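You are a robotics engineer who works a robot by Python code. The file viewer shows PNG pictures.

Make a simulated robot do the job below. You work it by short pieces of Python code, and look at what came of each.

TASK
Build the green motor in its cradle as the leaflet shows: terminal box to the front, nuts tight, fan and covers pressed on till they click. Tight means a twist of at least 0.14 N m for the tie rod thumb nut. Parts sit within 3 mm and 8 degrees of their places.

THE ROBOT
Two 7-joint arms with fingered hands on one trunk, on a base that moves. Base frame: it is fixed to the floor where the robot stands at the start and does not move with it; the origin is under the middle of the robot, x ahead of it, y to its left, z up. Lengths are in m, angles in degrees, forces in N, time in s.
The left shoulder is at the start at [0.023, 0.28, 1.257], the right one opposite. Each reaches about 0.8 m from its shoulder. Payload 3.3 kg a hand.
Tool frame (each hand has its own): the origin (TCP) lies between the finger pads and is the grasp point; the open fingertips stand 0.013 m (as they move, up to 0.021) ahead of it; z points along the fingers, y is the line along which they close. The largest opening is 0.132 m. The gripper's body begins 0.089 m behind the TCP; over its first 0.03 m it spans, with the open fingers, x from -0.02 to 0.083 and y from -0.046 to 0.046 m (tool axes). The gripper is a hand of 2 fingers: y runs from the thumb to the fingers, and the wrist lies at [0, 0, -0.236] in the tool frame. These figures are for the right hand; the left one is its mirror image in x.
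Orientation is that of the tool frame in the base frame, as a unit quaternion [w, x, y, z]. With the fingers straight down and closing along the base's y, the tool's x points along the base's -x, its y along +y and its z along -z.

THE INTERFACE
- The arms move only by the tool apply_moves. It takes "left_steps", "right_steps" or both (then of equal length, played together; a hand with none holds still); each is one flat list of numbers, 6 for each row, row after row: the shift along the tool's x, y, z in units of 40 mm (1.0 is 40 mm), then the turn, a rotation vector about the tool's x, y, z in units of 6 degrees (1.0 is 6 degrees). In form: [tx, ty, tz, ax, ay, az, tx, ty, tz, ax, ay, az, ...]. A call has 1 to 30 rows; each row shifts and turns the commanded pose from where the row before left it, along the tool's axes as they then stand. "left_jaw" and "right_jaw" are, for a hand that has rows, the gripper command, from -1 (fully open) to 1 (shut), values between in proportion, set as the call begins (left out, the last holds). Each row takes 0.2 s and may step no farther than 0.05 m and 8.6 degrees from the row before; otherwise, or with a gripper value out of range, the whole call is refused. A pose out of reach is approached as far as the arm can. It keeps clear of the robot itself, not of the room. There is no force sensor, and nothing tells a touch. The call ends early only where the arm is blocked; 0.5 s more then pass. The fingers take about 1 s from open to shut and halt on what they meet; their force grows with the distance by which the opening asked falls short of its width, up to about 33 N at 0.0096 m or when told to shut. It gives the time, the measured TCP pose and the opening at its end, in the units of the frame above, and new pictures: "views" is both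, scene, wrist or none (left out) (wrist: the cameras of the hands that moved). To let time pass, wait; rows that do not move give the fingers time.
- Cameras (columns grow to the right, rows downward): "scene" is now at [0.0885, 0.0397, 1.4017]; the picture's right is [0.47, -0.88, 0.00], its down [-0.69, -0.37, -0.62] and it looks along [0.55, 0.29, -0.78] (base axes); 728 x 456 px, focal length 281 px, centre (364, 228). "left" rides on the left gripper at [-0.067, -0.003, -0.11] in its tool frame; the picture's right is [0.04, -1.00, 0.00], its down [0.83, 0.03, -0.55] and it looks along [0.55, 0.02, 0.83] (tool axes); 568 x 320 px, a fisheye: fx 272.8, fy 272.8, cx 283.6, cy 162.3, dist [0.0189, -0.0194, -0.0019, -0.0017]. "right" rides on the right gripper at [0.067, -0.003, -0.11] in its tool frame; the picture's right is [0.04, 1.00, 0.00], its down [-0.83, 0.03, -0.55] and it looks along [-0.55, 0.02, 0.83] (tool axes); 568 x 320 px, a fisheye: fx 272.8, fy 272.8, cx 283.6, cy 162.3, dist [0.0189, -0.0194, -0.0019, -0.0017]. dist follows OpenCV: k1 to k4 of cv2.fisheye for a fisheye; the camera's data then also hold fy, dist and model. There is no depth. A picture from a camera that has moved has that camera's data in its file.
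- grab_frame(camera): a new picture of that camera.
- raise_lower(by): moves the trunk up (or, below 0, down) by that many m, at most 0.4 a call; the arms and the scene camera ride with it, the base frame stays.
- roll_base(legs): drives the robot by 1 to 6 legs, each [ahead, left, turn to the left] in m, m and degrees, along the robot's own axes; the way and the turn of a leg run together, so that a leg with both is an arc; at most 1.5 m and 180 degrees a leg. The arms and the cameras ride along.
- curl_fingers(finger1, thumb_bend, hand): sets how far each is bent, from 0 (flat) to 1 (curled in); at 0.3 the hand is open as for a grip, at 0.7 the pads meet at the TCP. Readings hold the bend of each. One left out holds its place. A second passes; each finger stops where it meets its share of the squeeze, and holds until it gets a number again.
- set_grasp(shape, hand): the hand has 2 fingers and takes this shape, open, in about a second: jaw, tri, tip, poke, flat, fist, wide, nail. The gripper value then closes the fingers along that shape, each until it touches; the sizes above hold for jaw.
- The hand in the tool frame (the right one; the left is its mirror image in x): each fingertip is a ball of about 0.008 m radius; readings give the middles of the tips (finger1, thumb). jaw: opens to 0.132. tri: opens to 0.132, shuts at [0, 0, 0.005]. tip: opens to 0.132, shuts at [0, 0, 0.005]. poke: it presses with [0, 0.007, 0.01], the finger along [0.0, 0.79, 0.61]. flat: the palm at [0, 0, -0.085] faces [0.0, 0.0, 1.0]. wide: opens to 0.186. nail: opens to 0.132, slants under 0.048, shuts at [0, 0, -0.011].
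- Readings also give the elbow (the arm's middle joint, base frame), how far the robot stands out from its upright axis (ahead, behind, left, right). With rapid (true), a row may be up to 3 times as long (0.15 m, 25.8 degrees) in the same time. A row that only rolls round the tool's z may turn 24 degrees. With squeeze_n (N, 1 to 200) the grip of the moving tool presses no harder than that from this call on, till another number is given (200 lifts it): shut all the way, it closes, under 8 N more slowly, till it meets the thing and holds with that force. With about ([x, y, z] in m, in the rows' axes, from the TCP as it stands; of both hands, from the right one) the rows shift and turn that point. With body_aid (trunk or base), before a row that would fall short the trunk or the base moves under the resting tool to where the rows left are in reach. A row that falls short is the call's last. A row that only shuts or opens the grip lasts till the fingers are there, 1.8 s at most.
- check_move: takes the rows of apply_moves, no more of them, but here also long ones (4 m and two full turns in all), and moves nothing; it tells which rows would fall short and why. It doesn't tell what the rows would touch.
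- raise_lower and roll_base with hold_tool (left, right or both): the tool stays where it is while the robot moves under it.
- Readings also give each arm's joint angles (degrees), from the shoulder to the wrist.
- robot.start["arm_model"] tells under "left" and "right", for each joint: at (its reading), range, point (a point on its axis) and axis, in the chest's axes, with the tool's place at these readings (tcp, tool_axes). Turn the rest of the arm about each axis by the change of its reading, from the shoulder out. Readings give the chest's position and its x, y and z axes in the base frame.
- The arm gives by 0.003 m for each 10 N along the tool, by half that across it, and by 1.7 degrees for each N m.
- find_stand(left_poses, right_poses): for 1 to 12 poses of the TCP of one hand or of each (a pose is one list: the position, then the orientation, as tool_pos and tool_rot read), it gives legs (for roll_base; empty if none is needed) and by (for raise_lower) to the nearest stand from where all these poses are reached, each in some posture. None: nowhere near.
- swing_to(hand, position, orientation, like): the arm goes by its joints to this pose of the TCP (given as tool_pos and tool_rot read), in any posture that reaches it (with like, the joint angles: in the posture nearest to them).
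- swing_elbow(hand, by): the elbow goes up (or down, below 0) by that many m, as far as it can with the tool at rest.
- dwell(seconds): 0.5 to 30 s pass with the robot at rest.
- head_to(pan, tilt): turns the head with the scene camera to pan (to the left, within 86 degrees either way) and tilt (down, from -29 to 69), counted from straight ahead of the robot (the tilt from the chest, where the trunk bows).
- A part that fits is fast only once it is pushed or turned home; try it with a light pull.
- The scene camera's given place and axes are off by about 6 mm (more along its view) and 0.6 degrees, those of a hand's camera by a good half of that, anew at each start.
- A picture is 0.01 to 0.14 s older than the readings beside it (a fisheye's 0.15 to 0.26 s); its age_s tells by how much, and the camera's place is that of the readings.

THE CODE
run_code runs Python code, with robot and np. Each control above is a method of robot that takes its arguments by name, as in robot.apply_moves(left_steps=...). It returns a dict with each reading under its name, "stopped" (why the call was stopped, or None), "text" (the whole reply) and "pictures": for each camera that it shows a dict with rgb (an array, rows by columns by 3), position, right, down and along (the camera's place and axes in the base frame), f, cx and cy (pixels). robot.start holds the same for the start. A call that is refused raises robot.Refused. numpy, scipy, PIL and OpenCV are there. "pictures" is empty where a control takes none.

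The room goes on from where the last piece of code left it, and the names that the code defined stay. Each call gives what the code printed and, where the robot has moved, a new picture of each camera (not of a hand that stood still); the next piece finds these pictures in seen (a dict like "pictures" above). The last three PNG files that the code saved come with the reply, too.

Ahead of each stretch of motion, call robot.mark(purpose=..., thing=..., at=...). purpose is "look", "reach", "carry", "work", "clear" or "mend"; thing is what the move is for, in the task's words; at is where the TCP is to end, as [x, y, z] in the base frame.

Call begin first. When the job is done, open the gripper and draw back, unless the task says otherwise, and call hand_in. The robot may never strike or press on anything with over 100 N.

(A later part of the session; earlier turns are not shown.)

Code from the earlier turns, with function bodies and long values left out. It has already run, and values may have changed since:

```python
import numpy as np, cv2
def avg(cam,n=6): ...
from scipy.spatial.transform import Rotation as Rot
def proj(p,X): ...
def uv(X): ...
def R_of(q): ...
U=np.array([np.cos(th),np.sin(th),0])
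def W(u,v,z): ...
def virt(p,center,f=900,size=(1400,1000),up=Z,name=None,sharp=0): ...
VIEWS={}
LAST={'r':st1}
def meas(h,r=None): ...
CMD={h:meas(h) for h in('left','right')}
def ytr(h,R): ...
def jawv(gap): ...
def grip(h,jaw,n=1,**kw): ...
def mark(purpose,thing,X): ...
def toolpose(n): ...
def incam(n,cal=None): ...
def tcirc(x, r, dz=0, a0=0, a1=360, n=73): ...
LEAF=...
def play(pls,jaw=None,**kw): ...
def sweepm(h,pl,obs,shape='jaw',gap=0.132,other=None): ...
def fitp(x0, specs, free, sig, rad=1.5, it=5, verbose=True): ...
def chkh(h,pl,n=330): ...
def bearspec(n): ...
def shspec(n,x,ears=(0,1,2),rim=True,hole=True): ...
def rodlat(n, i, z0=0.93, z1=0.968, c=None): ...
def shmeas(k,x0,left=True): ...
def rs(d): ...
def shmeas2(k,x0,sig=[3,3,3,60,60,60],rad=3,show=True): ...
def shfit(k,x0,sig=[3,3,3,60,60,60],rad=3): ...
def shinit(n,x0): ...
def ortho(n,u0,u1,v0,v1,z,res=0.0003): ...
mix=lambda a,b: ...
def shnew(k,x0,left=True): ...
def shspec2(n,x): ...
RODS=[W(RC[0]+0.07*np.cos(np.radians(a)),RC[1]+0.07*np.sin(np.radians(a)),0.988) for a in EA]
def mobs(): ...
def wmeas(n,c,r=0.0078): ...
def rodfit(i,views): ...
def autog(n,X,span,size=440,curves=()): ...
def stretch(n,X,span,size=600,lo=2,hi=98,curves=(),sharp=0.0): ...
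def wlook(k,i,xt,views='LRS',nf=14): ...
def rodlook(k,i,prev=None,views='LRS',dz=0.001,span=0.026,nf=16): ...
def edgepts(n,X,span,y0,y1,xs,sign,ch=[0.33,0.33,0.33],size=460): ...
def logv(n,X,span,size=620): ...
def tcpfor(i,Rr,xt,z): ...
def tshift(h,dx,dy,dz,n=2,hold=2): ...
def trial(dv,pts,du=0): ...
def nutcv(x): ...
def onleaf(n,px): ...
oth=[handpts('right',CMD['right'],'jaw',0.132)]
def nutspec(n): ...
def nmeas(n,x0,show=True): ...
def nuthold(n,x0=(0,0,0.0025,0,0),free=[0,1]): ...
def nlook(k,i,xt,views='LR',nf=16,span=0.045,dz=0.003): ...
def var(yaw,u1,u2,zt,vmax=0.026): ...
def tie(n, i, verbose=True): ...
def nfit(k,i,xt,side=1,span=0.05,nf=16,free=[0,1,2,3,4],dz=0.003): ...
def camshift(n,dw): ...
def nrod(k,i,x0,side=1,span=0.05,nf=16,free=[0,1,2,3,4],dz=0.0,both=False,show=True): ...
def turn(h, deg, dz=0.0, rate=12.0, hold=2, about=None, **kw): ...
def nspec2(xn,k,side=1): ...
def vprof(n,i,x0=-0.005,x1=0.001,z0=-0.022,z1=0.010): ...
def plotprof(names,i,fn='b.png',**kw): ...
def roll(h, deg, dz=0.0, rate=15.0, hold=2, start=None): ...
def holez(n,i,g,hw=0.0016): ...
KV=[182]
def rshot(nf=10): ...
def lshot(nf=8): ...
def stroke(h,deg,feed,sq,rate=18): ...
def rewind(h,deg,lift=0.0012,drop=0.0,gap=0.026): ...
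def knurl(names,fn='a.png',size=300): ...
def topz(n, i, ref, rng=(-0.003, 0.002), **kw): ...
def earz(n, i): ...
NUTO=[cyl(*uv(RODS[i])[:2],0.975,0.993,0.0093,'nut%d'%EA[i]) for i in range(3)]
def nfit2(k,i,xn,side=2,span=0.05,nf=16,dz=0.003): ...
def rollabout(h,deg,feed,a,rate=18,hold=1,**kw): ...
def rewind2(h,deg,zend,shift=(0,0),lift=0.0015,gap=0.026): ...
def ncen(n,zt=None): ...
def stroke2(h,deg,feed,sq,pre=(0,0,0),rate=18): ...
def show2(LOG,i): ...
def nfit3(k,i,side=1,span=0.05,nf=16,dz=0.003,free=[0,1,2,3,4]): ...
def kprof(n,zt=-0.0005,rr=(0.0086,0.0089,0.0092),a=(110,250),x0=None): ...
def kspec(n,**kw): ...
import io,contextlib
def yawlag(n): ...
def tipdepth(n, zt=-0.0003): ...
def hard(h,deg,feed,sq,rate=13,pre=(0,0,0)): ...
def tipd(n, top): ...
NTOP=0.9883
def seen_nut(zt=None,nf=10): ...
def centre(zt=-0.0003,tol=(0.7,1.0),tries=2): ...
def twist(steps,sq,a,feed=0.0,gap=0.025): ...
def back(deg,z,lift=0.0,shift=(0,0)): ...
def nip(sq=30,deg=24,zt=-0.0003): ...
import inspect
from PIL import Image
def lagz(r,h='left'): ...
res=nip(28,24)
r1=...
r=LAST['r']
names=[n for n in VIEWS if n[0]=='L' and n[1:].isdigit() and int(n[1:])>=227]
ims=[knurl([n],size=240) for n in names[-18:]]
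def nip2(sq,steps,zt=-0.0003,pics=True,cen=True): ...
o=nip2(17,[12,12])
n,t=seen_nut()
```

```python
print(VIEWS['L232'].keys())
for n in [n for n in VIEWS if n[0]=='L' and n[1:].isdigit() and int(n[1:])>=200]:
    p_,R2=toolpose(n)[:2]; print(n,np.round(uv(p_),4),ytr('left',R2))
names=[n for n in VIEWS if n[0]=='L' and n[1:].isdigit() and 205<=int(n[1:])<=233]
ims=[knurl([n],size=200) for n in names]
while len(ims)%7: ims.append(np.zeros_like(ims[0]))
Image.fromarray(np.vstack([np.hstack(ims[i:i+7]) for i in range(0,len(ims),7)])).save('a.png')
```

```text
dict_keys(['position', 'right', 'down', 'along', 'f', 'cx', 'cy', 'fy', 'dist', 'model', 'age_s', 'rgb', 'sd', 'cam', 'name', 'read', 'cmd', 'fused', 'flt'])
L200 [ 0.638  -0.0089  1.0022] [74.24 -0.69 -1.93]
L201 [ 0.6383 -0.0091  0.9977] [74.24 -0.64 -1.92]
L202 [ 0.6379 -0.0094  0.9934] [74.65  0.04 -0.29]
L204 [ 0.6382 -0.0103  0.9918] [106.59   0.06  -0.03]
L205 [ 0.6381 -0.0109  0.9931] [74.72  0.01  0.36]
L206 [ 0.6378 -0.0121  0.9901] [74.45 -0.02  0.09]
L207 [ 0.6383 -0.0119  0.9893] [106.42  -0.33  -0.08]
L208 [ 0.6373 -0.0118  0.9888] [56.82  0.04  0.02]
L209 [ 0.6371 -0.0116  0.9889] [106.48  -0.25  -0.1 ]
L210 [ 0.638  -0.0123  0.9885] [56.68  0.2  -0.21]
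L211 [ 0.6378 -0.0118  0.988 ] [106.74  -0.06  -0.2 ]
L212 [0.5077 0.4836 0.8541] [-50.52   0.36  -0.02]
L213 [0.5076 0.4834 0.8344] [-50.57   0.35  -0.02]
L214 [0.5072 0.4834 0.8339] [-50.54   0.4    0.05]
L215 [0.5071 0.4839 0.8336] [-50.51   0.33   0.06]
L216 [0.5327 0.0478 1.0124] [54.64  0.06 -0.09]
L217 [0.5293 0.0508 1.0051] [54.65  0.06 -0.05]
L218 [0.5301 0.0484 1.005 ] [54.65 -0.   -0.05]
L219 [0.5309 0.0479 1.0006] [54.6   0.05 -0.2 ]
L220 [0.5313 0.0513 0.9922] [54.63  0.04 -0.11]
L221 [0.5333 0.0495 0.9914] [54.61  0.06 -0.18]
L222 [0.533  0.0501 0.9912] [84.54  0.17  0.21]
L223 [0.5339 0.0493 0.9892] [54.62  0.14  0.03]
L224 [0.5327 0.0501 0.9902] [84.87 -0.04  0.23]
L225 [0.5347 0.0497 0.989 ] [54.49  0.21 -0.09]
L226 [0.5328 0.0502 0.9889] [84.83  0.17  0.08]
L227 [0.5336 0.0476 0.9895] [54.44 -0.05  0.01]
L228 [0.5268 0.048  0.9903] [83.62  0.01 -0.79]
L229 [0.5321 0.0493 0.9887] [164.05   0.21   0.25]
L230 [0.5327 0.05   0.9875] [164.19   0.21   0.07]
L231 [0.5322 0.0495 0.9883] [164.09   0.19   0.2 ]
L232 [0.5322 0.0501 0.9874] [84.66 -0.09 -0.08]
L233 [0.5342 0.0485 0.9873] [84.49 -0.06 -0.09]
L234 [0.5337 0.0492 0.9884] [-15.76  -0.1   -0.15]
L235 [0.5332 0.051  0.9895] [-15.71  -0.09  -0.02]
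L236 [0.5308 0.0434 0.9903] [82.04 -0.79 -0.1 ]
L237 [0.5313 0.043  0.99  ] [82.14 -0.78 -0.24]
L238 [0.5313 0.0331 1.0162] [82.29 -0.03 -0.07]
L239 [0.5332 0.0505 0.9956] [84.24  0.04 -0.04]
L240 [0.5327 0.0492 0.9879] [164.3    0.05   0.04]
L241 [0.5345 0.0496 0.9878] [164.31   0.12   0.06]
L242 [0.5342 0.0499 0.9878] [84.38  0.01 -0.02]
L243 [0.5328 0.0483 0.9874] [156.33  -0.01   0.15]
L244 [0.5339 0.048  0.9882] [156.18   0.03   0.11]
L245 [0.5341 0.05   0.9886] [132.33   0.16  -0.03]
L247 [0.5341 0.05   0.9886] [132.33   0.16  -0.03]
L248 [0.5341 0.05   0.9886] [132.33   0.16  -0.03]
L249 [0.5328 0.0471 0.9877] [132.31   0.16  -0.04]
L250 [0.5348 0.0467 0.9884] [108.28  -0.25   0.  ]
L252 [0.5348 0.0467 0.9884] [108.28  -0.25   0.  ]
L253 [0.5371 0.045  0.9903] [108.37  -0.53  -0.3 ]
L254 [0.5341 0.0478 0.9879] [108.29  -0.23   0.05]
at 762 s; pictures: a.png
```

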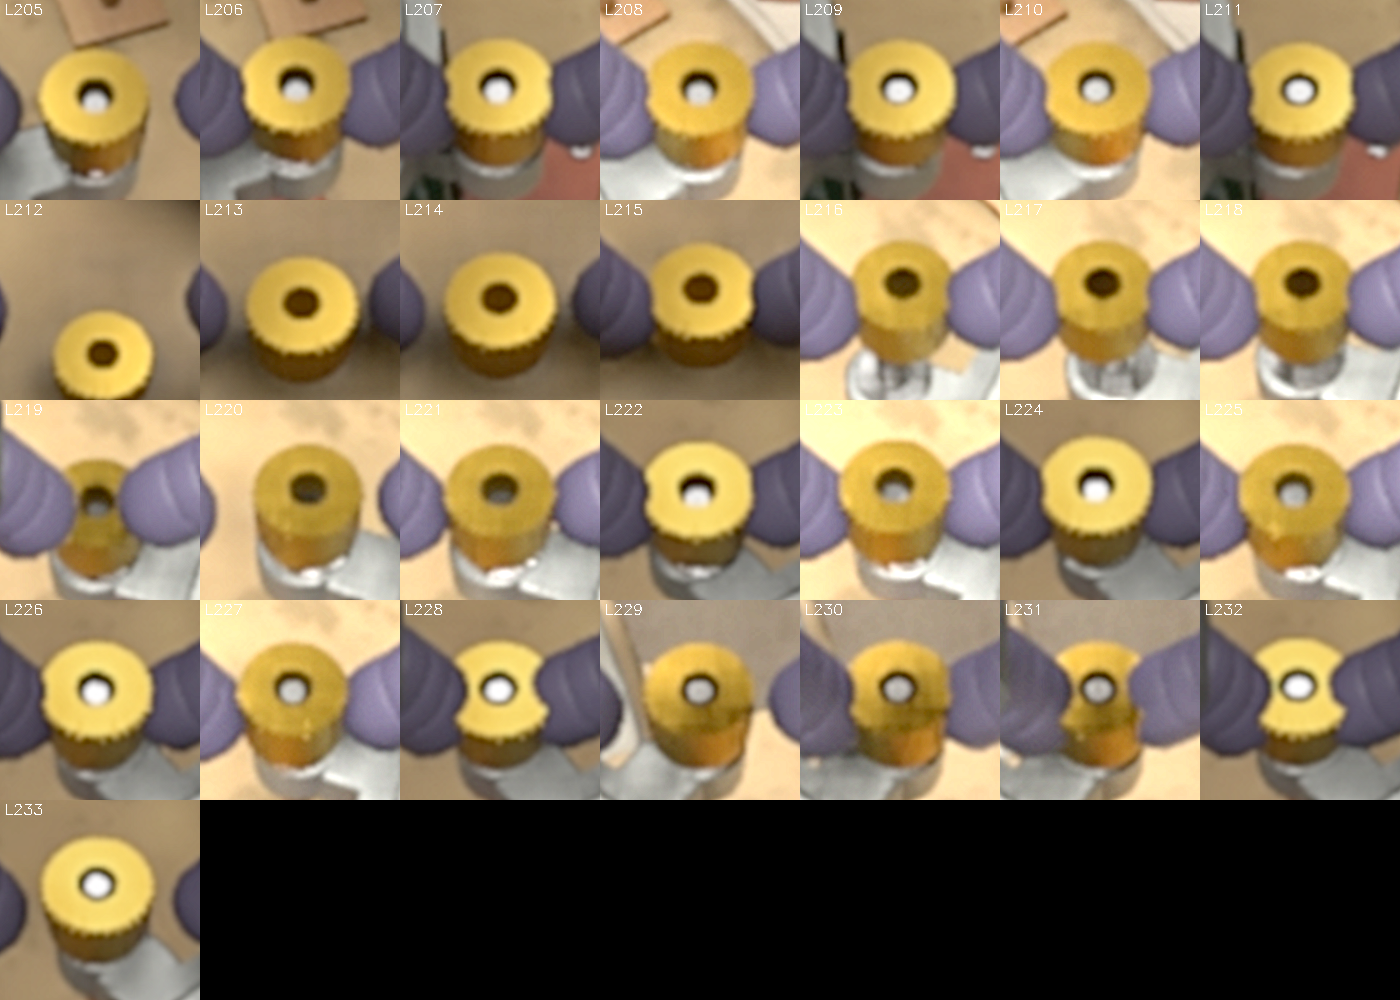

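```python
for n in [n for n in VIEWS if n[0]=='L' and n[1:].isdigit() and (int(n[1:])>=220 or 206<=int(n[1:])<=211)]:
    v=VIEWS[n]; rd=v['read']; cp,cR=v['cmd']; Rm=R_of(rd['left_tool_rot'])
    print(n,rd['t'],'lag',np.round((cR.inv()*Rm).as_rotvec(degrees=True),2),'dpos',np.round(cR.inv().apply(np.array(rd['left_tool_pos'])-cp)*1e3,1),'gap',rd['left_finger_gap'],'tips',np.round(np.array(rd['left_fingertips'])[:,1:]*1e3,1).tolist(),'q7',rd['left_joint angles'][6],'z',round(cp[2],4))
```

```text
L206 557.8 lag [-0.   -0.    0.43] dpos [-1.   0.8 -1.1] gap 0.0146 tips [[13.4, 5.6], [-15.5, 3.6]] q7 162.7 z 0.9888
L207 562.3 lag [-0.07 -0.36  0.53] dpos [-1.   0.5 -1.2] gap 0.0133 tips [[13.4, 5.6], [-15.5, 3.6]] q7 -152.3 z 0.9884
L208 568.7 lag [-0.  -0.   0.1] dpos [-1.3 -0.5 -1.1] gap 0.0132 tips [[13.6, 5.9], [-13.8, 5.0]] q7 144.8 z 0.9881
L209 573.0 lag [-0.17 -0.3   0.53] dpos [-0.7 -1.2 -1.2] gap 0.0132 tips [[13.6, 5.9], [-13.8, 5.0]] q7 -151.3 z 0.9878
L210 579.3 lag [-0.23  0.12  0.36] dpos [-1.4  0.8 -0.6] gap 0.0149 tips [[13.6, 5.3], [-15.0, 4.9]] q7 145.9 z 0.9875
L211 583.7 lag [-0.21 -0.14  0.22] dpos [-1.2 -0.3 -0.8] gap 0.0138 tips [[13.6, 5.3], [-13.9, 3.2]] q7 -150.8 z 0.9871
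L220 616.3 lag [-0.16  0.03  0.33] dpos [-0.3  0.5 -0.7] gap 0.0286 tips [[20.9, 4.4], [-22.1, 3.7]] q7 168.8 z 0.9903
L221 617.2 lag [-0.16  0.03  0.33] dpos [-0.9  0.3 -1. ] gap 0.0144 tips [[15.9, 5.6], [-16.2, 4.9]] q7 168.5 z 0.9903
L222 622.2 lag [0.07 0.09 0.38] dpos [ 0.6  0.3 -1.2] gap 0.0144 tips [[13.8, 5.7], [-15.2, 3.8]] q7 -158.6 z 0.9896
L223 629.0 lag [0.03 0.16 0.4 ] dpos [-0.   1.2  0.1] gap 0.0149 tips [[13.6, 4.5], [-16.5, 4.3]] q7 168.3 z 0.9893
L224 633.5 lag [-0.14 -0.34  0.54] dpos [-0.7  1.1 -0.5] gap 0.0141 tips [[13.0, 4.7], [-14.3, 4.0]] q7 -159.0 z 0.9886
L225 640.0 lag [-0.13  0.19  0.49] dpos [ 0.7  1.3 -0.7] gap 0.0142 tips [[14.5, 5.3], [-15.9, 5.2]] q7 168.1 z 0.9885
L226 644.5 lag [-0.01  0.16  0.79] dpos [-0.1  1.  -0.9] gap 0.0127 tips [[13.3, 4.6], [-15.0, 3.7]] q7 -159.0 z 0.9882
L227 649.9 lag [-0.03 -0.16  0.49] dpos [-1.6  1.2 -1.9] gap 0.0124 tips [[13.9, 5.1], [-17.8, 5.3]] q7 168.0 z 0.988
L228 654.3 lag [-0.06 -0.25  0.54] dpos [-0.1  0.4  0. ] gap 0.0116 tips [[11.2, 3.5], [-12.0, 3.4]] q7 -159.0 z 0.9876
L229 656.8 lag [0.12 0.23 0.68] dpos [ 1.1 -0.3 -0.7] gap 0.0245 tips [[20.1, 5.4], [-21.1, 5.5]] q7 -80.0 z 0.9875
L230 672.3 lag [0.12 0.23 0.79] dpos [ 1.1 -0.2 -0.7] gap 0.0113 tips [[13.1, 5.1], [-13.9, 3.9]] q7 -80.1 z 0.987
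L231 673.1 lag [0.12 0.23 0.79] dpos [ 1.1 -0.1 -0.8] gap 0.009 tips [[10.2, 4.4], [-11.5, 3.6]] q7 -80.1 z 0.987
L232 675.6 lag [-0.07 -0.09  0.7 ] dpos [-2.1 -0.4 -0.4] gap 0.0089 tips [[10.2, 4.4], [-11.5, 3.6]] q7 -158.9 z 0.9868
L233 676.9 lag [-0.07 -0.09  0.54] dpos [-0.5  0.7 -0.4] gap 0.0253 tips [[20.2, 6.2], [-20.1, 4.6]] q7 -158.7 z 0.9874
L234 680.5 lag [-0.12 -0.11  0.68] dpos [ 0.7  0.3 -0.9] gap 0.0247 tips [[20.2, 5.0], [-21.4, 5.3]] q7 98.3 z 0.9873
L235 684.2 lag [-0.   -0.11  0.68] dpos [ 0.4 -0.9 -2.5] gap 0.0083 tips [[15.4, 6.3], [-12.1, 6.1]] q7 98.3 z 0.9873
L236 689.7 lag [-0.5  -1.09  0.65] dpos [-7.8  0.2 -5.3] gap 0.0056 tips [[7.1, 2.2], [-1.8, 0.3]] q7 -160.8 z 0.9868
L237 689.7 lag [-0.5  -1.09  0.65] dpos [-7.8  0.2 -5.3] gap 0.0056 tips [[7.1, 2.2], [-1.8, 0.3]] q7 -160.8 z 0.9868
L238 716.1 lag [-0.24 -0.1   0.65] dpos [-1.   0.1 -2.1] gap 0.0 tips [[5.7, 5.0], [-2.9, 4.4]] q7 -159.3 z 1.0145
L239 732.9 lag [-0.16 -0.01  0.7 ] dpos [-0.9  0.4 -0.8] gap 0.0261 tips [[21.4, 6.0], [-22.7, 5.5]] q7 -158.8 z 0.9935
L240 734.8 lag [ 0.11 -0.    0.68] dpos [-0.4 -1.7 -0.5] gap 0.0262 tips [[21.4, 6.0], [-22.7, 5.5]] q7 -79.9 z 0.9872
L241 739.2 lag [0.12 0.11 0.68] dpos [-1.9 -1.  -0.2] gap 0.0262 tips [[21.4, 6.0], [-22.7, 5.5]] q7 -80.2 z 0.9872
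L242 746.5 lag [-0.   -0.    0.63] dpos [-1.1  0.7 -1. ] gap 0.0256 tips [[19.9, 5.3], [-21.3, 4.4]] q7 -159.2 z 0.9872
L243 747.9 lag [ 0.11 -0.01  0.48] dpos [-1.3 -2.1  0.4] gap 0.0253 tips [[19.9, 5.3], [-21.3, 4.4]] q7 -87.7 z 0.9872
L244 751.8 lag [ 0.11 -0.01  0.82] dpos [-1.1 -1.6 -1. ] gap 0.0254 tips [[19.9, 5.3], [-21.3, 4.4]] q7 -88.1 z 0.9872
L245 754.8 lag [-0.08  0.14  0.65] dpos [-0.1  0.4 -1.5] gap 0.0257 tips [[19.7, 4.6], [-22.3, 4.8]] q7 -111.6 z 0.9872
L247 754.8 lag [-0.08  0.14  0.65] dpos [-0.1  0.4 -1.5] gap 0.0257 tips [[19.7, 4.6], [-22.3, 4.8]] q7 -111.6 z 0.9872
L248 754.8 lag [-0.08  0.14  0.65] dpos [-0.1  0.4 -1.5] gap 0.0257 tips [[19.7, 4.6], [-22.3, 4.8]] q7 -111.6 z 0.9872
L249 755.5 lag [-0.08  0.14  0.65] dpos [-1.3 -1.1 -0.5] gap 0.0253 tips [[19.7, 4.6], [-22.3, 4.8]] q7 -111.3 z 0.9872
L250 758.4 lag [-0.01 -0.26  0.69] dpos [-3.2  0.6 -1.7] gap 0.0262 tips [[21.1, 5.5], [-21.3, 3.4]] q7 -135.3 z 0.9872
L252 758.4 lag [-0.01 -0.26  0.69] dpos [-3.2  0.6 -1.7] gap 0.0262 tips [[21.1, 5.5], [-21.3, 3.4]] q7 -135.3 z 0.9872
L253 759.7 lag [-0.12 -0.46  0.69] dpos [-4.4  0.6 -1.3] gap 0.0024 tips [[10.7, 7.1], [-13.1, 4.7]] q7 -135.4 z 0.9872
L254 762.0 lag [ 0.09 -0.31  0.63] dpos [-1.7  0.1 -0.5] gap 0.0268 tips [[21.1, 4.8], [-20.7, 4.2]] q7 -135.3 z 0.9872
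at 762 s; pictures: none, as the robot has not moved
```

```python
from scipy.optimize import least_squares
print([ (k,type(v).__name__) for k,v in VIEWS['L232'].items()][:12])
def rays_cam(v,px):
    K=np.array([[v['f'],0,v['cx']],[0,v['fy'],v['cy']],[0,0,1.]]); q=cv2.fisheye.undistortPoints(px.reshape(-1,1,2).astype(np.float64),K,np.array(v['dist'],float)).reshape(-1,2)
    d=np.c_[q,np.ones(len(q))]; return d/np.linalg.norm(d,axis=1)[:,None]
def windup(a,b,show=False):
    A,B=VIEWS[a],VIEWS[b]
    def g(v):
        I=v['rgb'].astype(np.float32).mean(2); I=cv2.GaussianBlur(I,(0,0),0.8); m=cv2.GaussianBlur(I,(0,0),8); return np.clip(128+ (I-m)/(m+15)*250,0,255).astype(np.uint8)
    Ia,Ib=g(A),g(B); mask=np.full(Ia.shape,255,np.uint8); mask[120:,120:450]=0; mask[:8]=0; mask[-8:]=0
    yy,xx=np.mgrid[:320,:568]; mask[(xx-284)**2+(yy-162)**2>275**2]=0
    P0=cv2.goodFeaturesToTrack(Ia,400,0.02,5,mask=mask,blockSize=7)
    P1,st,er=cv2.calcOpticalFlowPyrLK(Ia,Ib,P0,None,winSize=(15,15),maxLevel=2,criteria=(3,50,0.001)); P2,_,_=cv2.calcOpticalFlowPyrLK(Ib,Ia,P1,None,winSize=(15,15),maxLevel=2,criteria=(3,50,0.001))
    ok=(st.ravel()==1)&(np.linalg.norm((P2-P0).reshape(-1,2),axis=1)<0.15); P0=P0.reshape(-1,2)[ok]; P1=P1.reshape(-1,2)[ok]
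    Rc=np.stack([A['right'],A['down'],A['along']],1); da=rays_cam(A,P0)@Rc.T; db=rays_cam(A,P1)@Rc.T; C=np.array(A['position'])
    # depth: leaflet plane, bench or floor
    tb=(0.82-C[2])/da[:,2]; Xb=C+da*tb[:,None]; ub=np.array([uv(x) for x in Xb]); t=tb.copy()
    fl=(ub[:,0]<0.457); t[fl]=(0-C[2])/da[fl,2]
    lf=(ub[:,0]>0.7415)|(tb<0); du=da@U; t[lf]=(0.76-uv(C)[0])/du[lf]
    ts=(0.975-C[2])/da[:,2]; us=np.array([uv(x) for x in C+da*ts[:,None]]); near_=(np.hypot(us[:,0]-0.568,us[:,1]+0.011)<0.095)
    use=(~near_)&(t>0)&(t<3)&~(fl&(ub[:,0]>0.40)); X=(da*t[:,None])[use]; dbu=db[use]
    def f(x):
        Y=Rot.from_rotvec(x[:3]).inv().apply(X-x[3:]); Y/=np.linalg.norm(Y,axis=1)[:,None]; return ((Y-dbu)*272).ravel()
    s=least_squares(f,np.zeros(6),loss='cauchy',f_scale=0.15,x_scale=[1,1,1,.1,.1,.1]); res=np.linalg.norm(s.fun.reshape(-1,3),axis=1)
    cov=np.linalg.inv(s.jac.T@s.jac)*np.median(res)**2; Rt_=A['cmd'][1].inv()
    print(a,b,'n',use.sum(),'med',round(float(np.median(res)),2),'turn (tool axes) deg',np.round(Rt_.apply(np.degrees(s.x[:3])),3),'sd',np.round(np.degrees(np.sqrt(np.diag(cov)[:3])),3),'cam shift mm',np.round(Rt_.apply(s.x[3:])*1e3,2))
    return Rt_.apply(np.degrees(s.x[:3]))
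for a,b in [('L232','L233'),('L230','L231'),('L229','L230'),('L247','L248'),('L248','L249'),('L252','L254'),('L226','L228'),('L224','L226'),('L222','L224'),('L233','L242'),('L228','L232')]:
    try: windup(a,b)
    except Exception as e: print(a,b,e)
```

```text
[('position', 'ndarray'), ('right', 'ndarray'), ('down', 'ndarray'), ('along', 'ndarray'), ('f', 'float'), ('cx', 'float'), ('cy', 'float'), ('fy', 'float'), ('dist', 'ndarray'), ('model', 'str'), ('age_s', 'float'), ('rgb', 'ndarray')]
L232 L233 n 158 med 0.06 turn (tool axes) deg [0.112 0.068 0.292] sd [0.008 0.003 0.006] cam shift mm [-0.5  -0.07 -0.34]
L230 L231 n 69 med 0.04 turn (tool axes) deg [-0.021 -0.002 -0.001] sd [0.004 0.007 0.003] cam shift mm [-0.06 -0.05 -0.04]
L229 L230 n 66 med 0.05 turn (tool axes) deg [-0.042 -0.014 -0.024] sd [0.005 0.008 0.004] cam shift mm [0.07 0.1  0.52]
L247 L248 n 158 med 0.01 turn (tool axes) deg [-0.     0.002 -0.   ] sd [0.    0.001 0.   ] cam shift mm [-0.01  0.02  0.02]
L248 L249 n 151 med 0.11 turn (tool axes) deg [ 0.007 -0.03  -0.029] sd [0.01  0.009 0.008] cam shift mm [-1.23 -1.67 -0.21]
L252 L254 n 135 med 0.04 turn (tool axes) deg [ 0.031  0.03  -0.068] sd [0.004 0.002 0.003] cam shift mm [-0.37  0.49  0.19]
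L226 L228 n 177 med 0.15 turn (tool axes) deg [ 0.144  0.04  -2.6  ] sd [0.023 0.013 0.017] cam shift mm [-0.21  2.5   0.8 ]
L224 L226 n 182 med 0.06 turn (tool axes) deg [-0.166  0.003  0.04 ] sd [0.006 0.003 0.005] cam shift mm [ 0.61 -0.34  0.49]
L222 L224 n 170 med 0.08 turn (tool axes) deg [ 0.088 -0.085 -0.389] sd [0.01  0.005 0.007] cam shift mm [-0.32  0.46  1.07]
L233 L242 n 172 med 0.07 turn (tool axes) deg [0.085 0.152 0.156] sd [0.009 0.004 0.006] cam shift mm [0.11 1.14 0.03]
L228 L232 n 175 med 0.19 turn (tool axes) deg [-0.226 -0.295  2.769] sd [0.031 0.016 0.023] cam shift mm [ 0.3  -3.18 -0.21]
at 762 s; pictures: none, as the robot has not moved
```

```python
for n in ['L228','L231','L232','L233','L226','L253']:
    print(n,VIEWS[n]['sd'] if np.isscalar(VIEWS[n]['sd']) else np.shape(VIEWS[n]['sd']),VIEWS[n]['age_s'])
ims=[]
for n in ['L231','L232','L233']:
    c_=incam(n); size=460; q=virt(c_,np.array([0,0.0,0.002]),f=size*0.135/0.05,size=(size,size),up=np.array([0,0,-1.]),sharp=1.0)
    im=np.clip(q['rgb'].astype(np.float32)/np.percentile(q['rgb'],98),0,1)**0.6*255; im=im.astype(np.uint8).copy()
    tips=np.array(VIEWS[n]['read']['left_fingertips'])
    for t_ in tips:
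        d=t_-c_['position']; d/=np.linalg.norm(d); e1=np.cross(d,[0,0,1.]); e1/=np.linalg.norm(e1); e2=np.cross(d,e1); a_=np.radians(np.arange(0,360,8))
        for x in proj(q,t_+0.008*(np.outer(np.cos(a_),e1)+np.outer(np.sin(a_),e2))): cv2.circle(im,(int(x[0]),int(x[1])),1,(0,255,0),-1)
    for x in proj(q,tcirc(np.r_[0,0,0.0,0,0,0],0.0091,0,0,360,40)): cv2.circle(im,(int(x[0]),int(x[1])),1,(255,0,0),-1)
    ims.append(im)
Image.fromarray(np.hstack(ims)).save('a.png')
Image.fromarray(np.vstack([np.clip(VIEWS[n]['rgb'],0,255).astype(np.uint8) for n in ['L228','L232']])).resize((1136,1280),Image.LANCZOS).save('b.png')
```

```text
L228 4.239282 0.199
L231 2.1995287 0.169
L232 3.7438357 0.197
L233 3.6959078 0.187
L226 1.7907054 0.187
L253 4.451929 0.181
at 762 s; pictures: a.png, b.png
```

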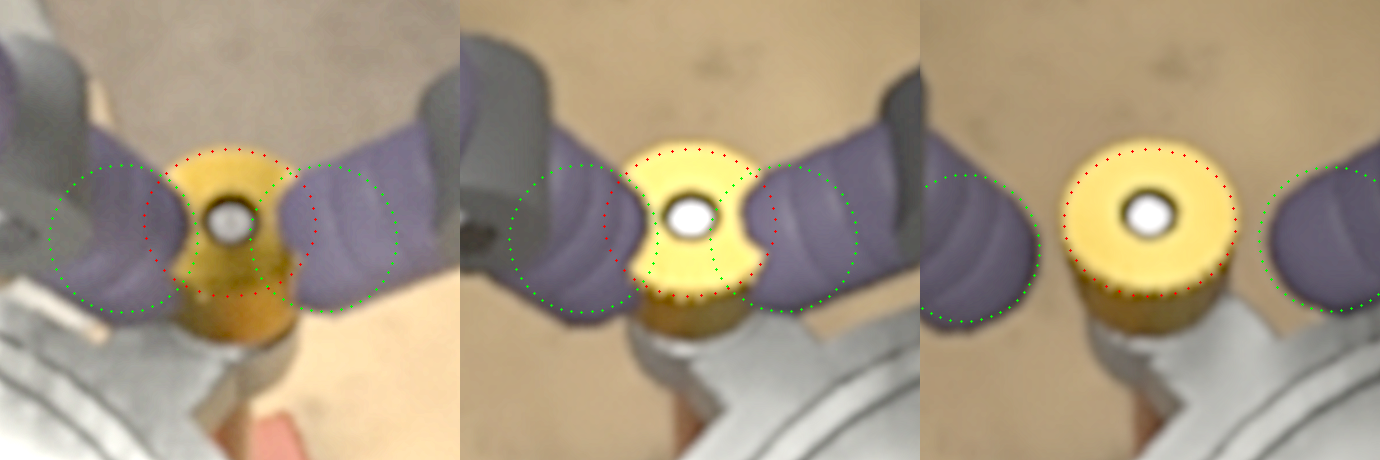

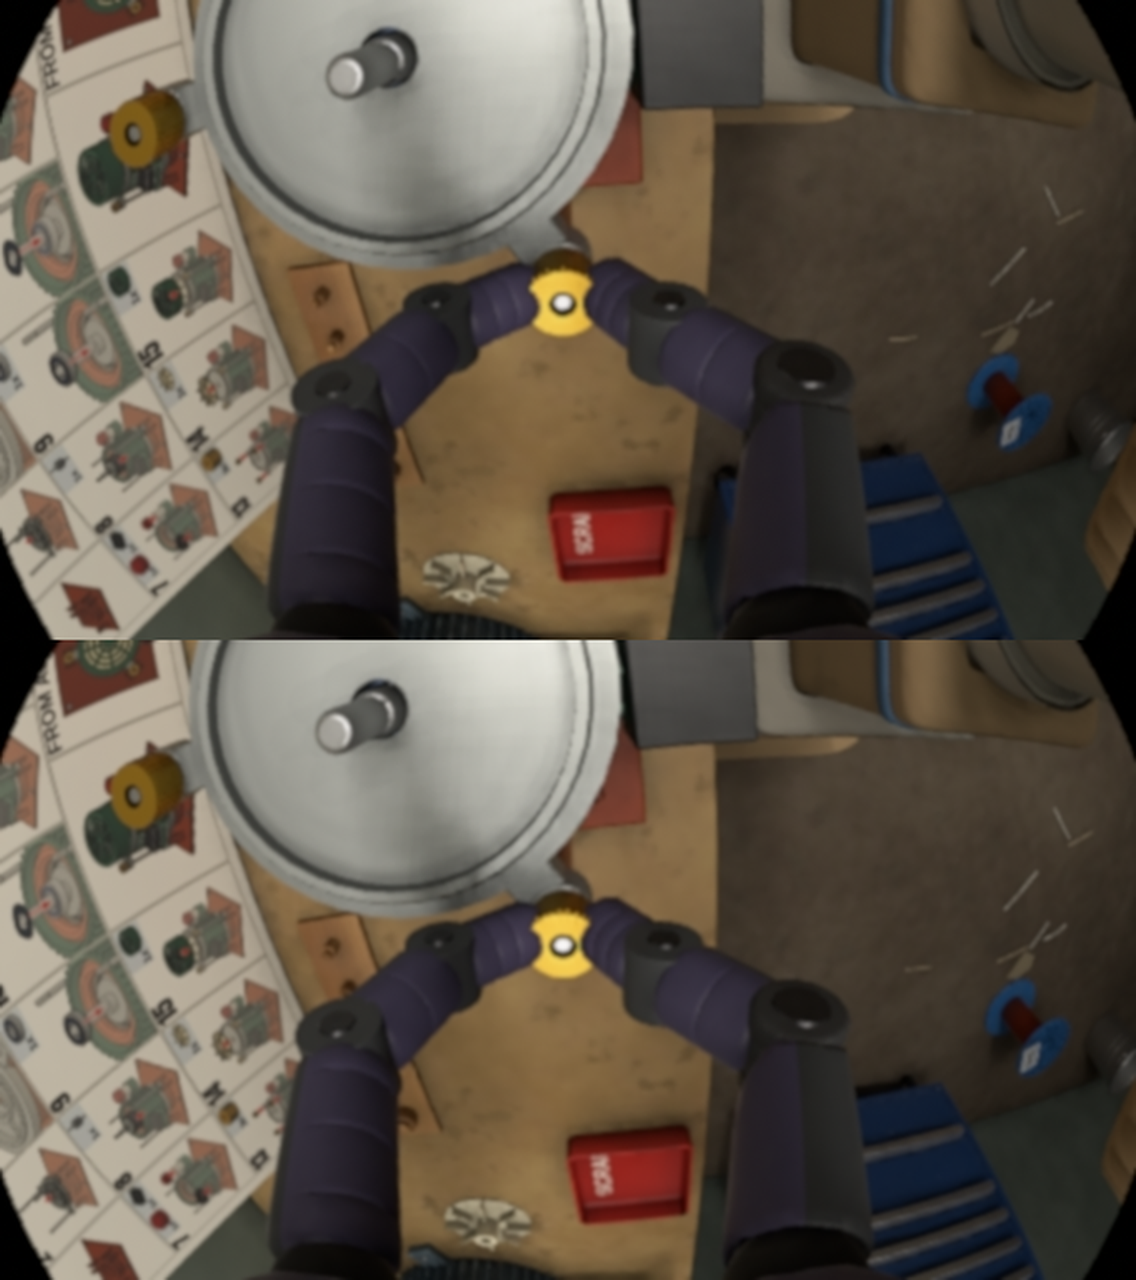

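```python
def rawshot(nf=1):
    n='L%d'%KV[0]; KV[0]+=1; p=avg('left',nf); p['cam']='left'; p['name']=n; p['read']={k:v for k,v in LAST['r'].items() if k not in('pictures','text')}; p['cmd']=CMD['left']; VIEWS[n]=p; return n
def nip3(sq,steps,e,pre=2,feed=0.0):
    h='left'; a=np.array([e[0],e[1],0.0]); before=meas(h)
    def info(tag,r):
        d=R_of(r['left_tool_rot']).inv().apply(np.array(r['left_tool_pos'])-before[0])
        print(tag,'t',r['t'],'walk',np.round(d*1e3,1),'lag',lagz(r),'gap',r['left_finger_gap'],'tips',np.round(np.array(r['left_fingertips'])[:,1:]*1e3,1).tolist(),'q7',r['left_joint angles'][6],r['stopped']); return d
    S=[0]*6*pre
    for s in steps: S+=[0,0,feed/len(steps)/0.04,0,0,s/6]
    S+=[0]*6
    r1=robot.apply_moves(left_steps=[float(x) for x in S],left_jaw=1.0,squeeze_n=sq,about=[float(x) for x in a]); LAST['r']=r1
    p,R_=CMD[h]; R2=R_*Rot.from_euler('z',sum(steps),degrees=True); CMD[h]=(p+R_.apply(a)-R2.apply(a)+R_.apply([0,0,feed]),R2); d=info('twist',r1)
    A=[rawshot()]
    if np.hypot(d[0],d[1])<0.0035: A.append(rawshot())
    r2=robot.apply_moves(left_steps=[0.0]*12,left_jaw=jawv(0.025),squeeze_n=12); LAST['r']=r2; info('open',r2)
    n,t=seen_nut(nf=6); print(n,t)
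    for a_ in A:
        w=windup(a_,n); print('   twist held N m',round(w[2]/1.7,3))
    Image.fromarray(knurl(A+[n],size=360)).save('a.png'); return t[2]*1e-3
mark('work','tie rod thumb nut',CMD['left'][0])
e=nip3(18,[12,14],np.array([0.00016,-0.00027]))
```

```text
twist t 763.9 walk [-7.9 -0.9 -7.5] lag [-0.56 -0.12  0.81] gap 0.0039 tips [[2.3, 2.2], [-4.9, 1.9]] q7 -160.3 None
open t 765.6 walk [1.2 0.4 0.8] lag [-0.24 -0.1   0.81] gap 0.027 tips [[19.9, 4.0], [-21.0, 4.1]] q7 -160.8 None
L256 (-0.11, 0.3, array([ 1.31, -1.69]))
L255 L256 n 173 med 0.26 turn (tool axes) deg [ 0.132  0.375 -0.245] sd [0.052 0.022 0.036] cam shift mm [6.02 1.59 6.83]
   twist held N m -0.144
at 766 s; pictures: scene, left, a.png
```

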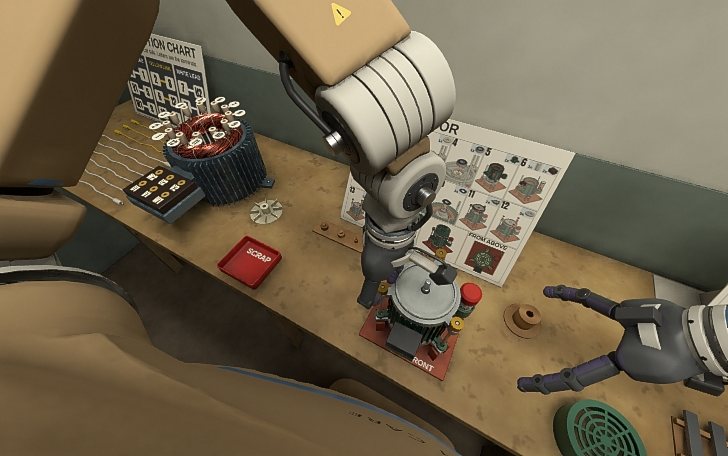

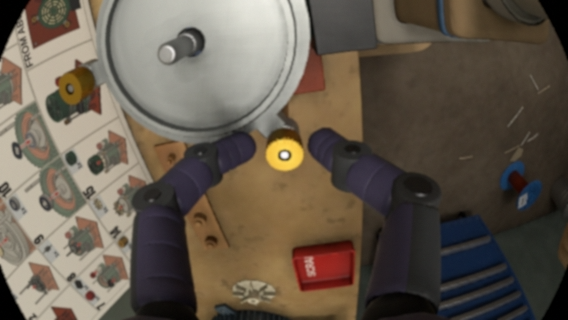

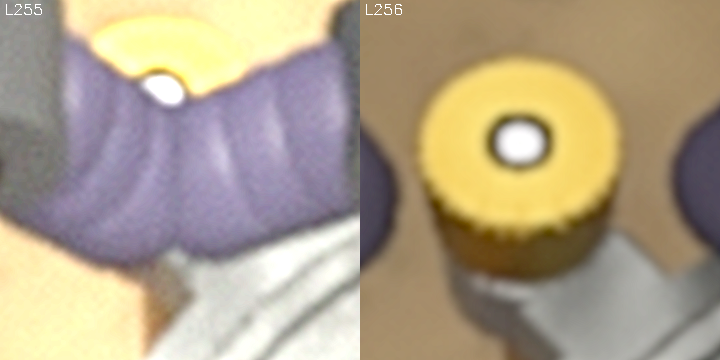

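```python
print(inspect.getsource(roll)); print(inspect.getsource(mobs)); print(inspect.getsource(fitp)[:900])
n='L256'; c_=incam(n); rd=VIEWS[n]['read']; p0=np.array(rd['left_tool_pos']); R0=R_of(rd['left_tool_rot'])
for nm,(u_,v_) in {'B':(0.6366,-0.0108),'C':(0.5328,0.050)}.items():
    xt=R0.inv().apply(W(u_,v_,NTOP)-p0); x=np.r_[xt,0,0,0]; ch={'ch':(1,0,-1)}
    with contextlib.redirect_stdout(io.StringIO()):
        sp=[(c_,lambda x:tcirc(x,0.0033,0,0,360,30),ch)]
        x=fitp(x,sp,[0,1],[3,3],rad=4,verbose=False); x=fitp(x,sp,[0,1],[3,3],rad=1.5,verbose=False)
    print(nm,np.round(uv(p0+R0.apply(x[:3])),4))
print(uv(CMD['left'][0]),ytr('left',CMD['left'][1]), RODS, NUTO)
n=rshot(); KV[0]+=1; print(n,earz(n,0),earz(n,2))
```

```text
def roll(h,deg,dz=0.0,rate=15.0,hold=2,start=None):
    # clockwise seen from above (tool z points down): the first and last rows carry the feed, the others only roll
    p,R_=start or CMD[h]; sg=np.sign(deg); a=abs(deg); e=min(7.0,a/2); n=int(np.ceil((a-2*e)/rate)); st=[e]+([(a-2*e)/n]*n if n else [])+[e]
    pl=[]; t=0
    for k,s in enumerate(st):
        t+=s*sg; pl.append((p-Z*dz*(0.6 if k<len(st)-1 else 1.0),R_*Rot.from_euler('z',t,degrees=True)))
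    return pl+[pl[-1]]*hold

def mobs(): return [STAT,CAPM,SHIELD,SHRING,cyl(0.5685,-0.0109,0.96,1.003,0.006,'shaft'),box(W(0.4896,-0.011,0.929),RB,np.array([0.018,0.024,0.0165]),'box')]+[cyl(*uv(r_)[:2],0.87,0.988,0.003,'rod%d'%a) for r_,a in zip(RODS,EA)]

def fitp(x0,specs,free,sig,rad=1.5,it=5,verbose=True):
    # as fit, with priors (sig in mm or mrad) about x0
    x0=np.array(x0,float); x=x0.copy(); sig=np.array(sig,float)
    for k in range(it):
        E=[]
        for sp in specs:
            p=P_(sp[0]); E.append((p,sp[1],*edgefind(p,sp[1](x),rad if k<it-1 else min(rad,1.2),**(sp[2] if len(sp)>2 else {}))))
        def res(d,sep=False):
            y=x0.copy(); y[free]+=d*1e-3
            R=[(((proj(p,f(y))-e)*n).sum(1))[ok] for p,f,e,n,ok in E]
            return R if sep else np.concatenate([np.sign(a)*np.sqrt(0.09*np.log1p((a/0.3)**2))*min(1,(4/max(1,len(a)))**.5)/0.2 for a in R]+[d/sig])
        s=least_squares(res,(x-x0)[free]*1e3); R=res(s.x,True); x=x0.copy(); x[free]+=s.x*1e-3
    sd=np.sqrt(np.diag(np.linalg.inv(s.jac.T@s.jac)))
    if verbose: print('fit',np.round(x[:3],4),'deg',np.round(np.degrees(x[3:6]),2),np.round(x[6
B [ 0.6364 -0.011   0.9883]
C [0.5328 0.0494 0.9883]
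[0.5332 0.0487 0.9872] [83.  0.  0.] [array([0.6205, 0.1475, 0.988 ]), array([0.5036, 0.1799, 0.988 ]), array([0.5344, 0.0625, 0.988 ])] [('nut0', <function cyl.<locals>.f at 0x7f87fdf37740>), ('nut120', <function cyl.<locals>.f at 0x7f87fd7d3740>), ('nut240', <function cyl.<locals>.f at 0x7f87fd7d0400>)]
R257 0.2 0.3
at 766 s; pictures: none, as the robot has not moved
```

```python
a,b=[VIEWS[k]['rgb'][20:240,190:400].astype(np.float32) for k in('R251','R257')]
im=np.hstack([a,b,np.clip(128+(b/b.mean()-a/a.mean())*250,0,255)]).astype(np.uint8); Image.fromarray(im).resize((im.shape[1]*2+300,int(im.shape[0]*(im.shape[1]*2+300)/im.shape[1])),Image.LANCZOS).save('a.png')
def hop(X,deg,ztop,via=(),nup=2,ndn=2,rate=22.8,vmax=0.03):
    # rise, cross over while rolling by deg (about tool z), sink to X
    p,R_=CMD['left']; pl=[(np.r_[p[:2],p[2]+(ztop-p[2])*f],R_) for f in ([0.35,0.85] if nup==2 else [0.8])]
    P=[np.r_[p[:2],ztop]]+[np.r_[v[:2],ztop] for v in via]+[np.r_[X[:2],ztop]]; L=np.r_[0,np.cumsum([np.linalg.norm(P[i+1]-P[i]) for i in range(len(P)-1)])]
    n=int(np.ceil(max(abs(deg)/rate,L[-1]/vmax)))+1; w=np.ones(n); w[0]=w[-1]=0.5; s=np.cumsum(w)/w.sum()
    for f in s: pl.append((np.array([np.interp(f*L[-1],L,[q[k] for q in P]) for k in range(3)]),R_*Rot.from_euler('z',deg*f,degrees=True)))
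    R2=pl[-1][1]
    for f in np.linspace(0,1,ndn+1)[1:]: pl.append((np.r_[X[:2],ztop+(X[2]-ztop)*(1-(1-f)**1.5)],R2))
    return pl
XB=W(0.6366,-0.0110,0.9935)
pl=hop(XB,-(35+277),1.016,via=[W(0.60,0.045,1.0)])
print(len(pl),ytr('left',pl[-1][1])); sweepm('left',pl,mobs()+NUTO+[LEAF],gap=0.025,other=[oth]); chkh('left',pl)
```

```text
19 [35.  0.  0.]
Traceback (most recent call last):
  File "code379", line 14, in <module>
    print(len(pl),ytr('left',pl[-1][1])); sweepm('left',pl,mobs()+NUTO+[LEAF],gap=0.025,other=[oth]); chkh('left',pl)
                                          ~~~~~~^^^^^^^^^^^^^^^^^^^^^^^^^^^^^^^^^^^^^^^^^^^^^^^^^^^^
  File "code131", line 7, in sweepm
    for d,tag,part in he(H,obs)+([(hh(H,other[min(i,len(other)-1)])[0][1],'other hand','')] if other else []):
                                   ~~^^^^^^^^^^^^^^^^^^^^^^^^^^^^^^
  File "code76", line 20, in hh
    D=np.linalg.norm(A[0][:,None]-B[0][None],axis=2)-A[1][:,None]-B[1][None]; best={}
                                  ~~~~^^^^^^
TypeError: tuple indices must be integers or slices, not NoneType
at 766 s; pictures: a.png
```

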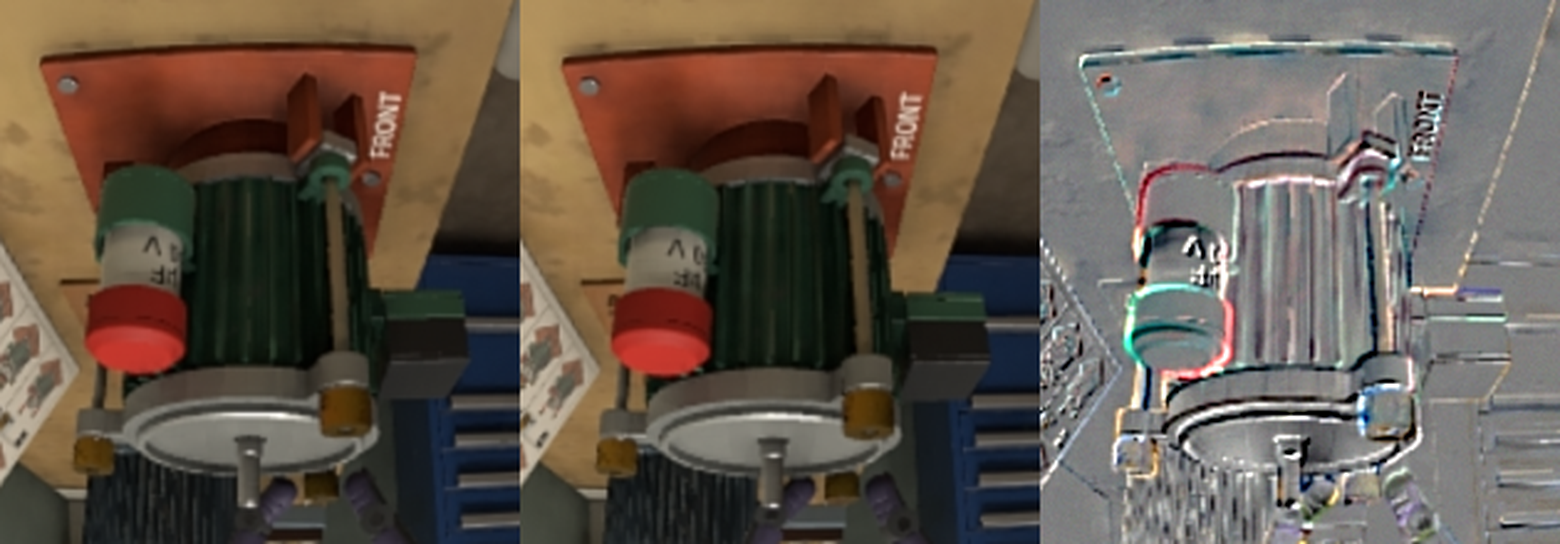

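```python
cl=sweepm('left',pl,mobs()+NUTO+[LEAF],gap=0.025,other=oth); ok=chkh('left',pl)
if ok and cl>1.5:
    mark('reach','tie rod thumb nut (rear)',XB); play({'left':pl+[pl[-1]]}); n,t=seen_nut(); print(n,t)
    Image.fromarray(knurl([n],size=400)).save('a.png')
```

```text
left clearance mm [('nut0', (1.9, 'distal', 18)), ('ring', (2.0, 'distal', 0)), ('shield', (2.4, 'distal', 0)), ('nut120', (2.7, 'distal', 0)), ('rod120', (8.1, 'distal', 0))]
19 every row is in reach
Traceback (most recent call last):
  File "code380", line 3, in <module>
    mark('reach','tie rod thumb nut (rear)',XB); play({'left':pl+[pl[-1]]}); n,t=seen_nut(); print(n,t)
                                                 ~~~~^^^^^^^^^^^^^^^^^^^^^^
  File "code124", line 8, in play
    r=robot.apply_moves(**a); LAST['r']=r
Refused: row 3 steps farther than a row can; nothing moved
at 766 s; pictures: scene
```

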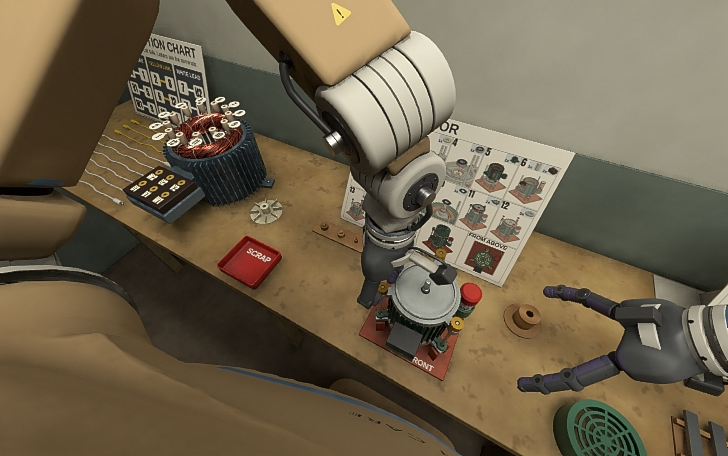

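```python
pl2=pl[:2]+[pl[1]]+pl[2:-2]+[pl[-3]]+pl[-2:]+[pl[-1]]
mark('reach','tie rod thumb nut (rear)',XB); play({'left':pl2},rapid=True); n,t=seen_nut(); print(n,t)
Image.fromarray(knurl([n],size=400)).save('a.png')
```

```text
left t 770.5 stop None uvz [ 0.6356 -0.0117  0.9938] ytr [34.47  0.01 -0.26] err mm [-1.  -0.7  0.3] deg [-0.26  0.01  0.53] gap 0.027 tips [[0.0002, 0.0209, 0.0051], [-0.0003, -0.021, 0.0041]] q [112.2, -3.9, -110.9, 85.6, -69.0, 22.7, 124.3]
L258 (0.24, 0.14, array([-0.23, -1.16]))
at 771 s; pictures: scene, left, a.png
```

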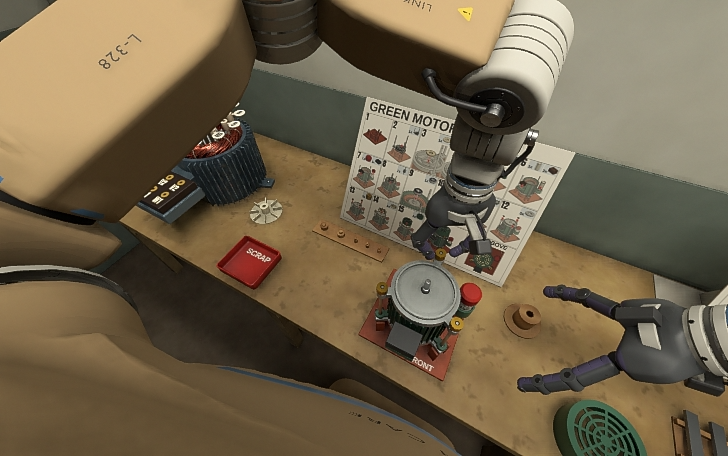

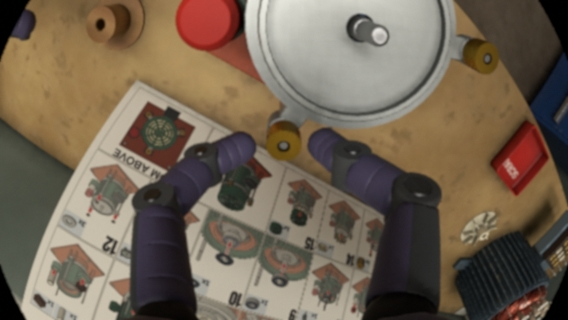

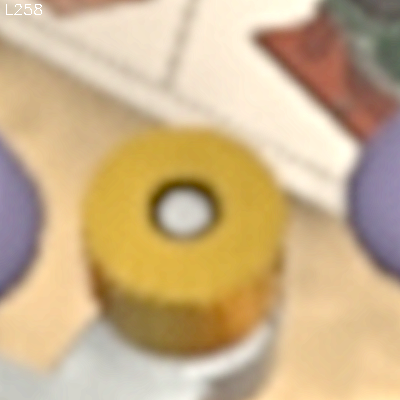

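```python
tshift('left',-0.0001,-0.001,0.0067,n=2,hold=1); n,t=seen_nut(); print(n,t); a=[n]
if abs(t[2][0])<0.9 and abs(t[2][1])<1.5:
    mark('work','tie rod thumb nut (rear)',CMD['left'][0]); grip('left',1.0,2,squeeze_n=8); n,t=seen_nut(nf=4); print(n,t); a.append(n)
Image.fromarray(knurl(a,size=400)).save('a.png')
```

```text
left t 771.2 stop None uvz [ 0.6374 -0.0121  0.989 ] ytr [34.47  0.01 -0.26] err mm [ 1.4 -1.9  2.2] deg [-0.26  0.01  0.53] gap 0.0271 tips [[0.0002, 0.0209, 0.0051], [-0.0003, -0.021, 0.0041]] q [111.4, -3.9, -111.3, 85.6, -68.6, 21.9, 124.2]
L259 (-0.23, 0.1, array([ 1.76, -0.74]))
at 772 s; pictures: scene, left, a.png
```

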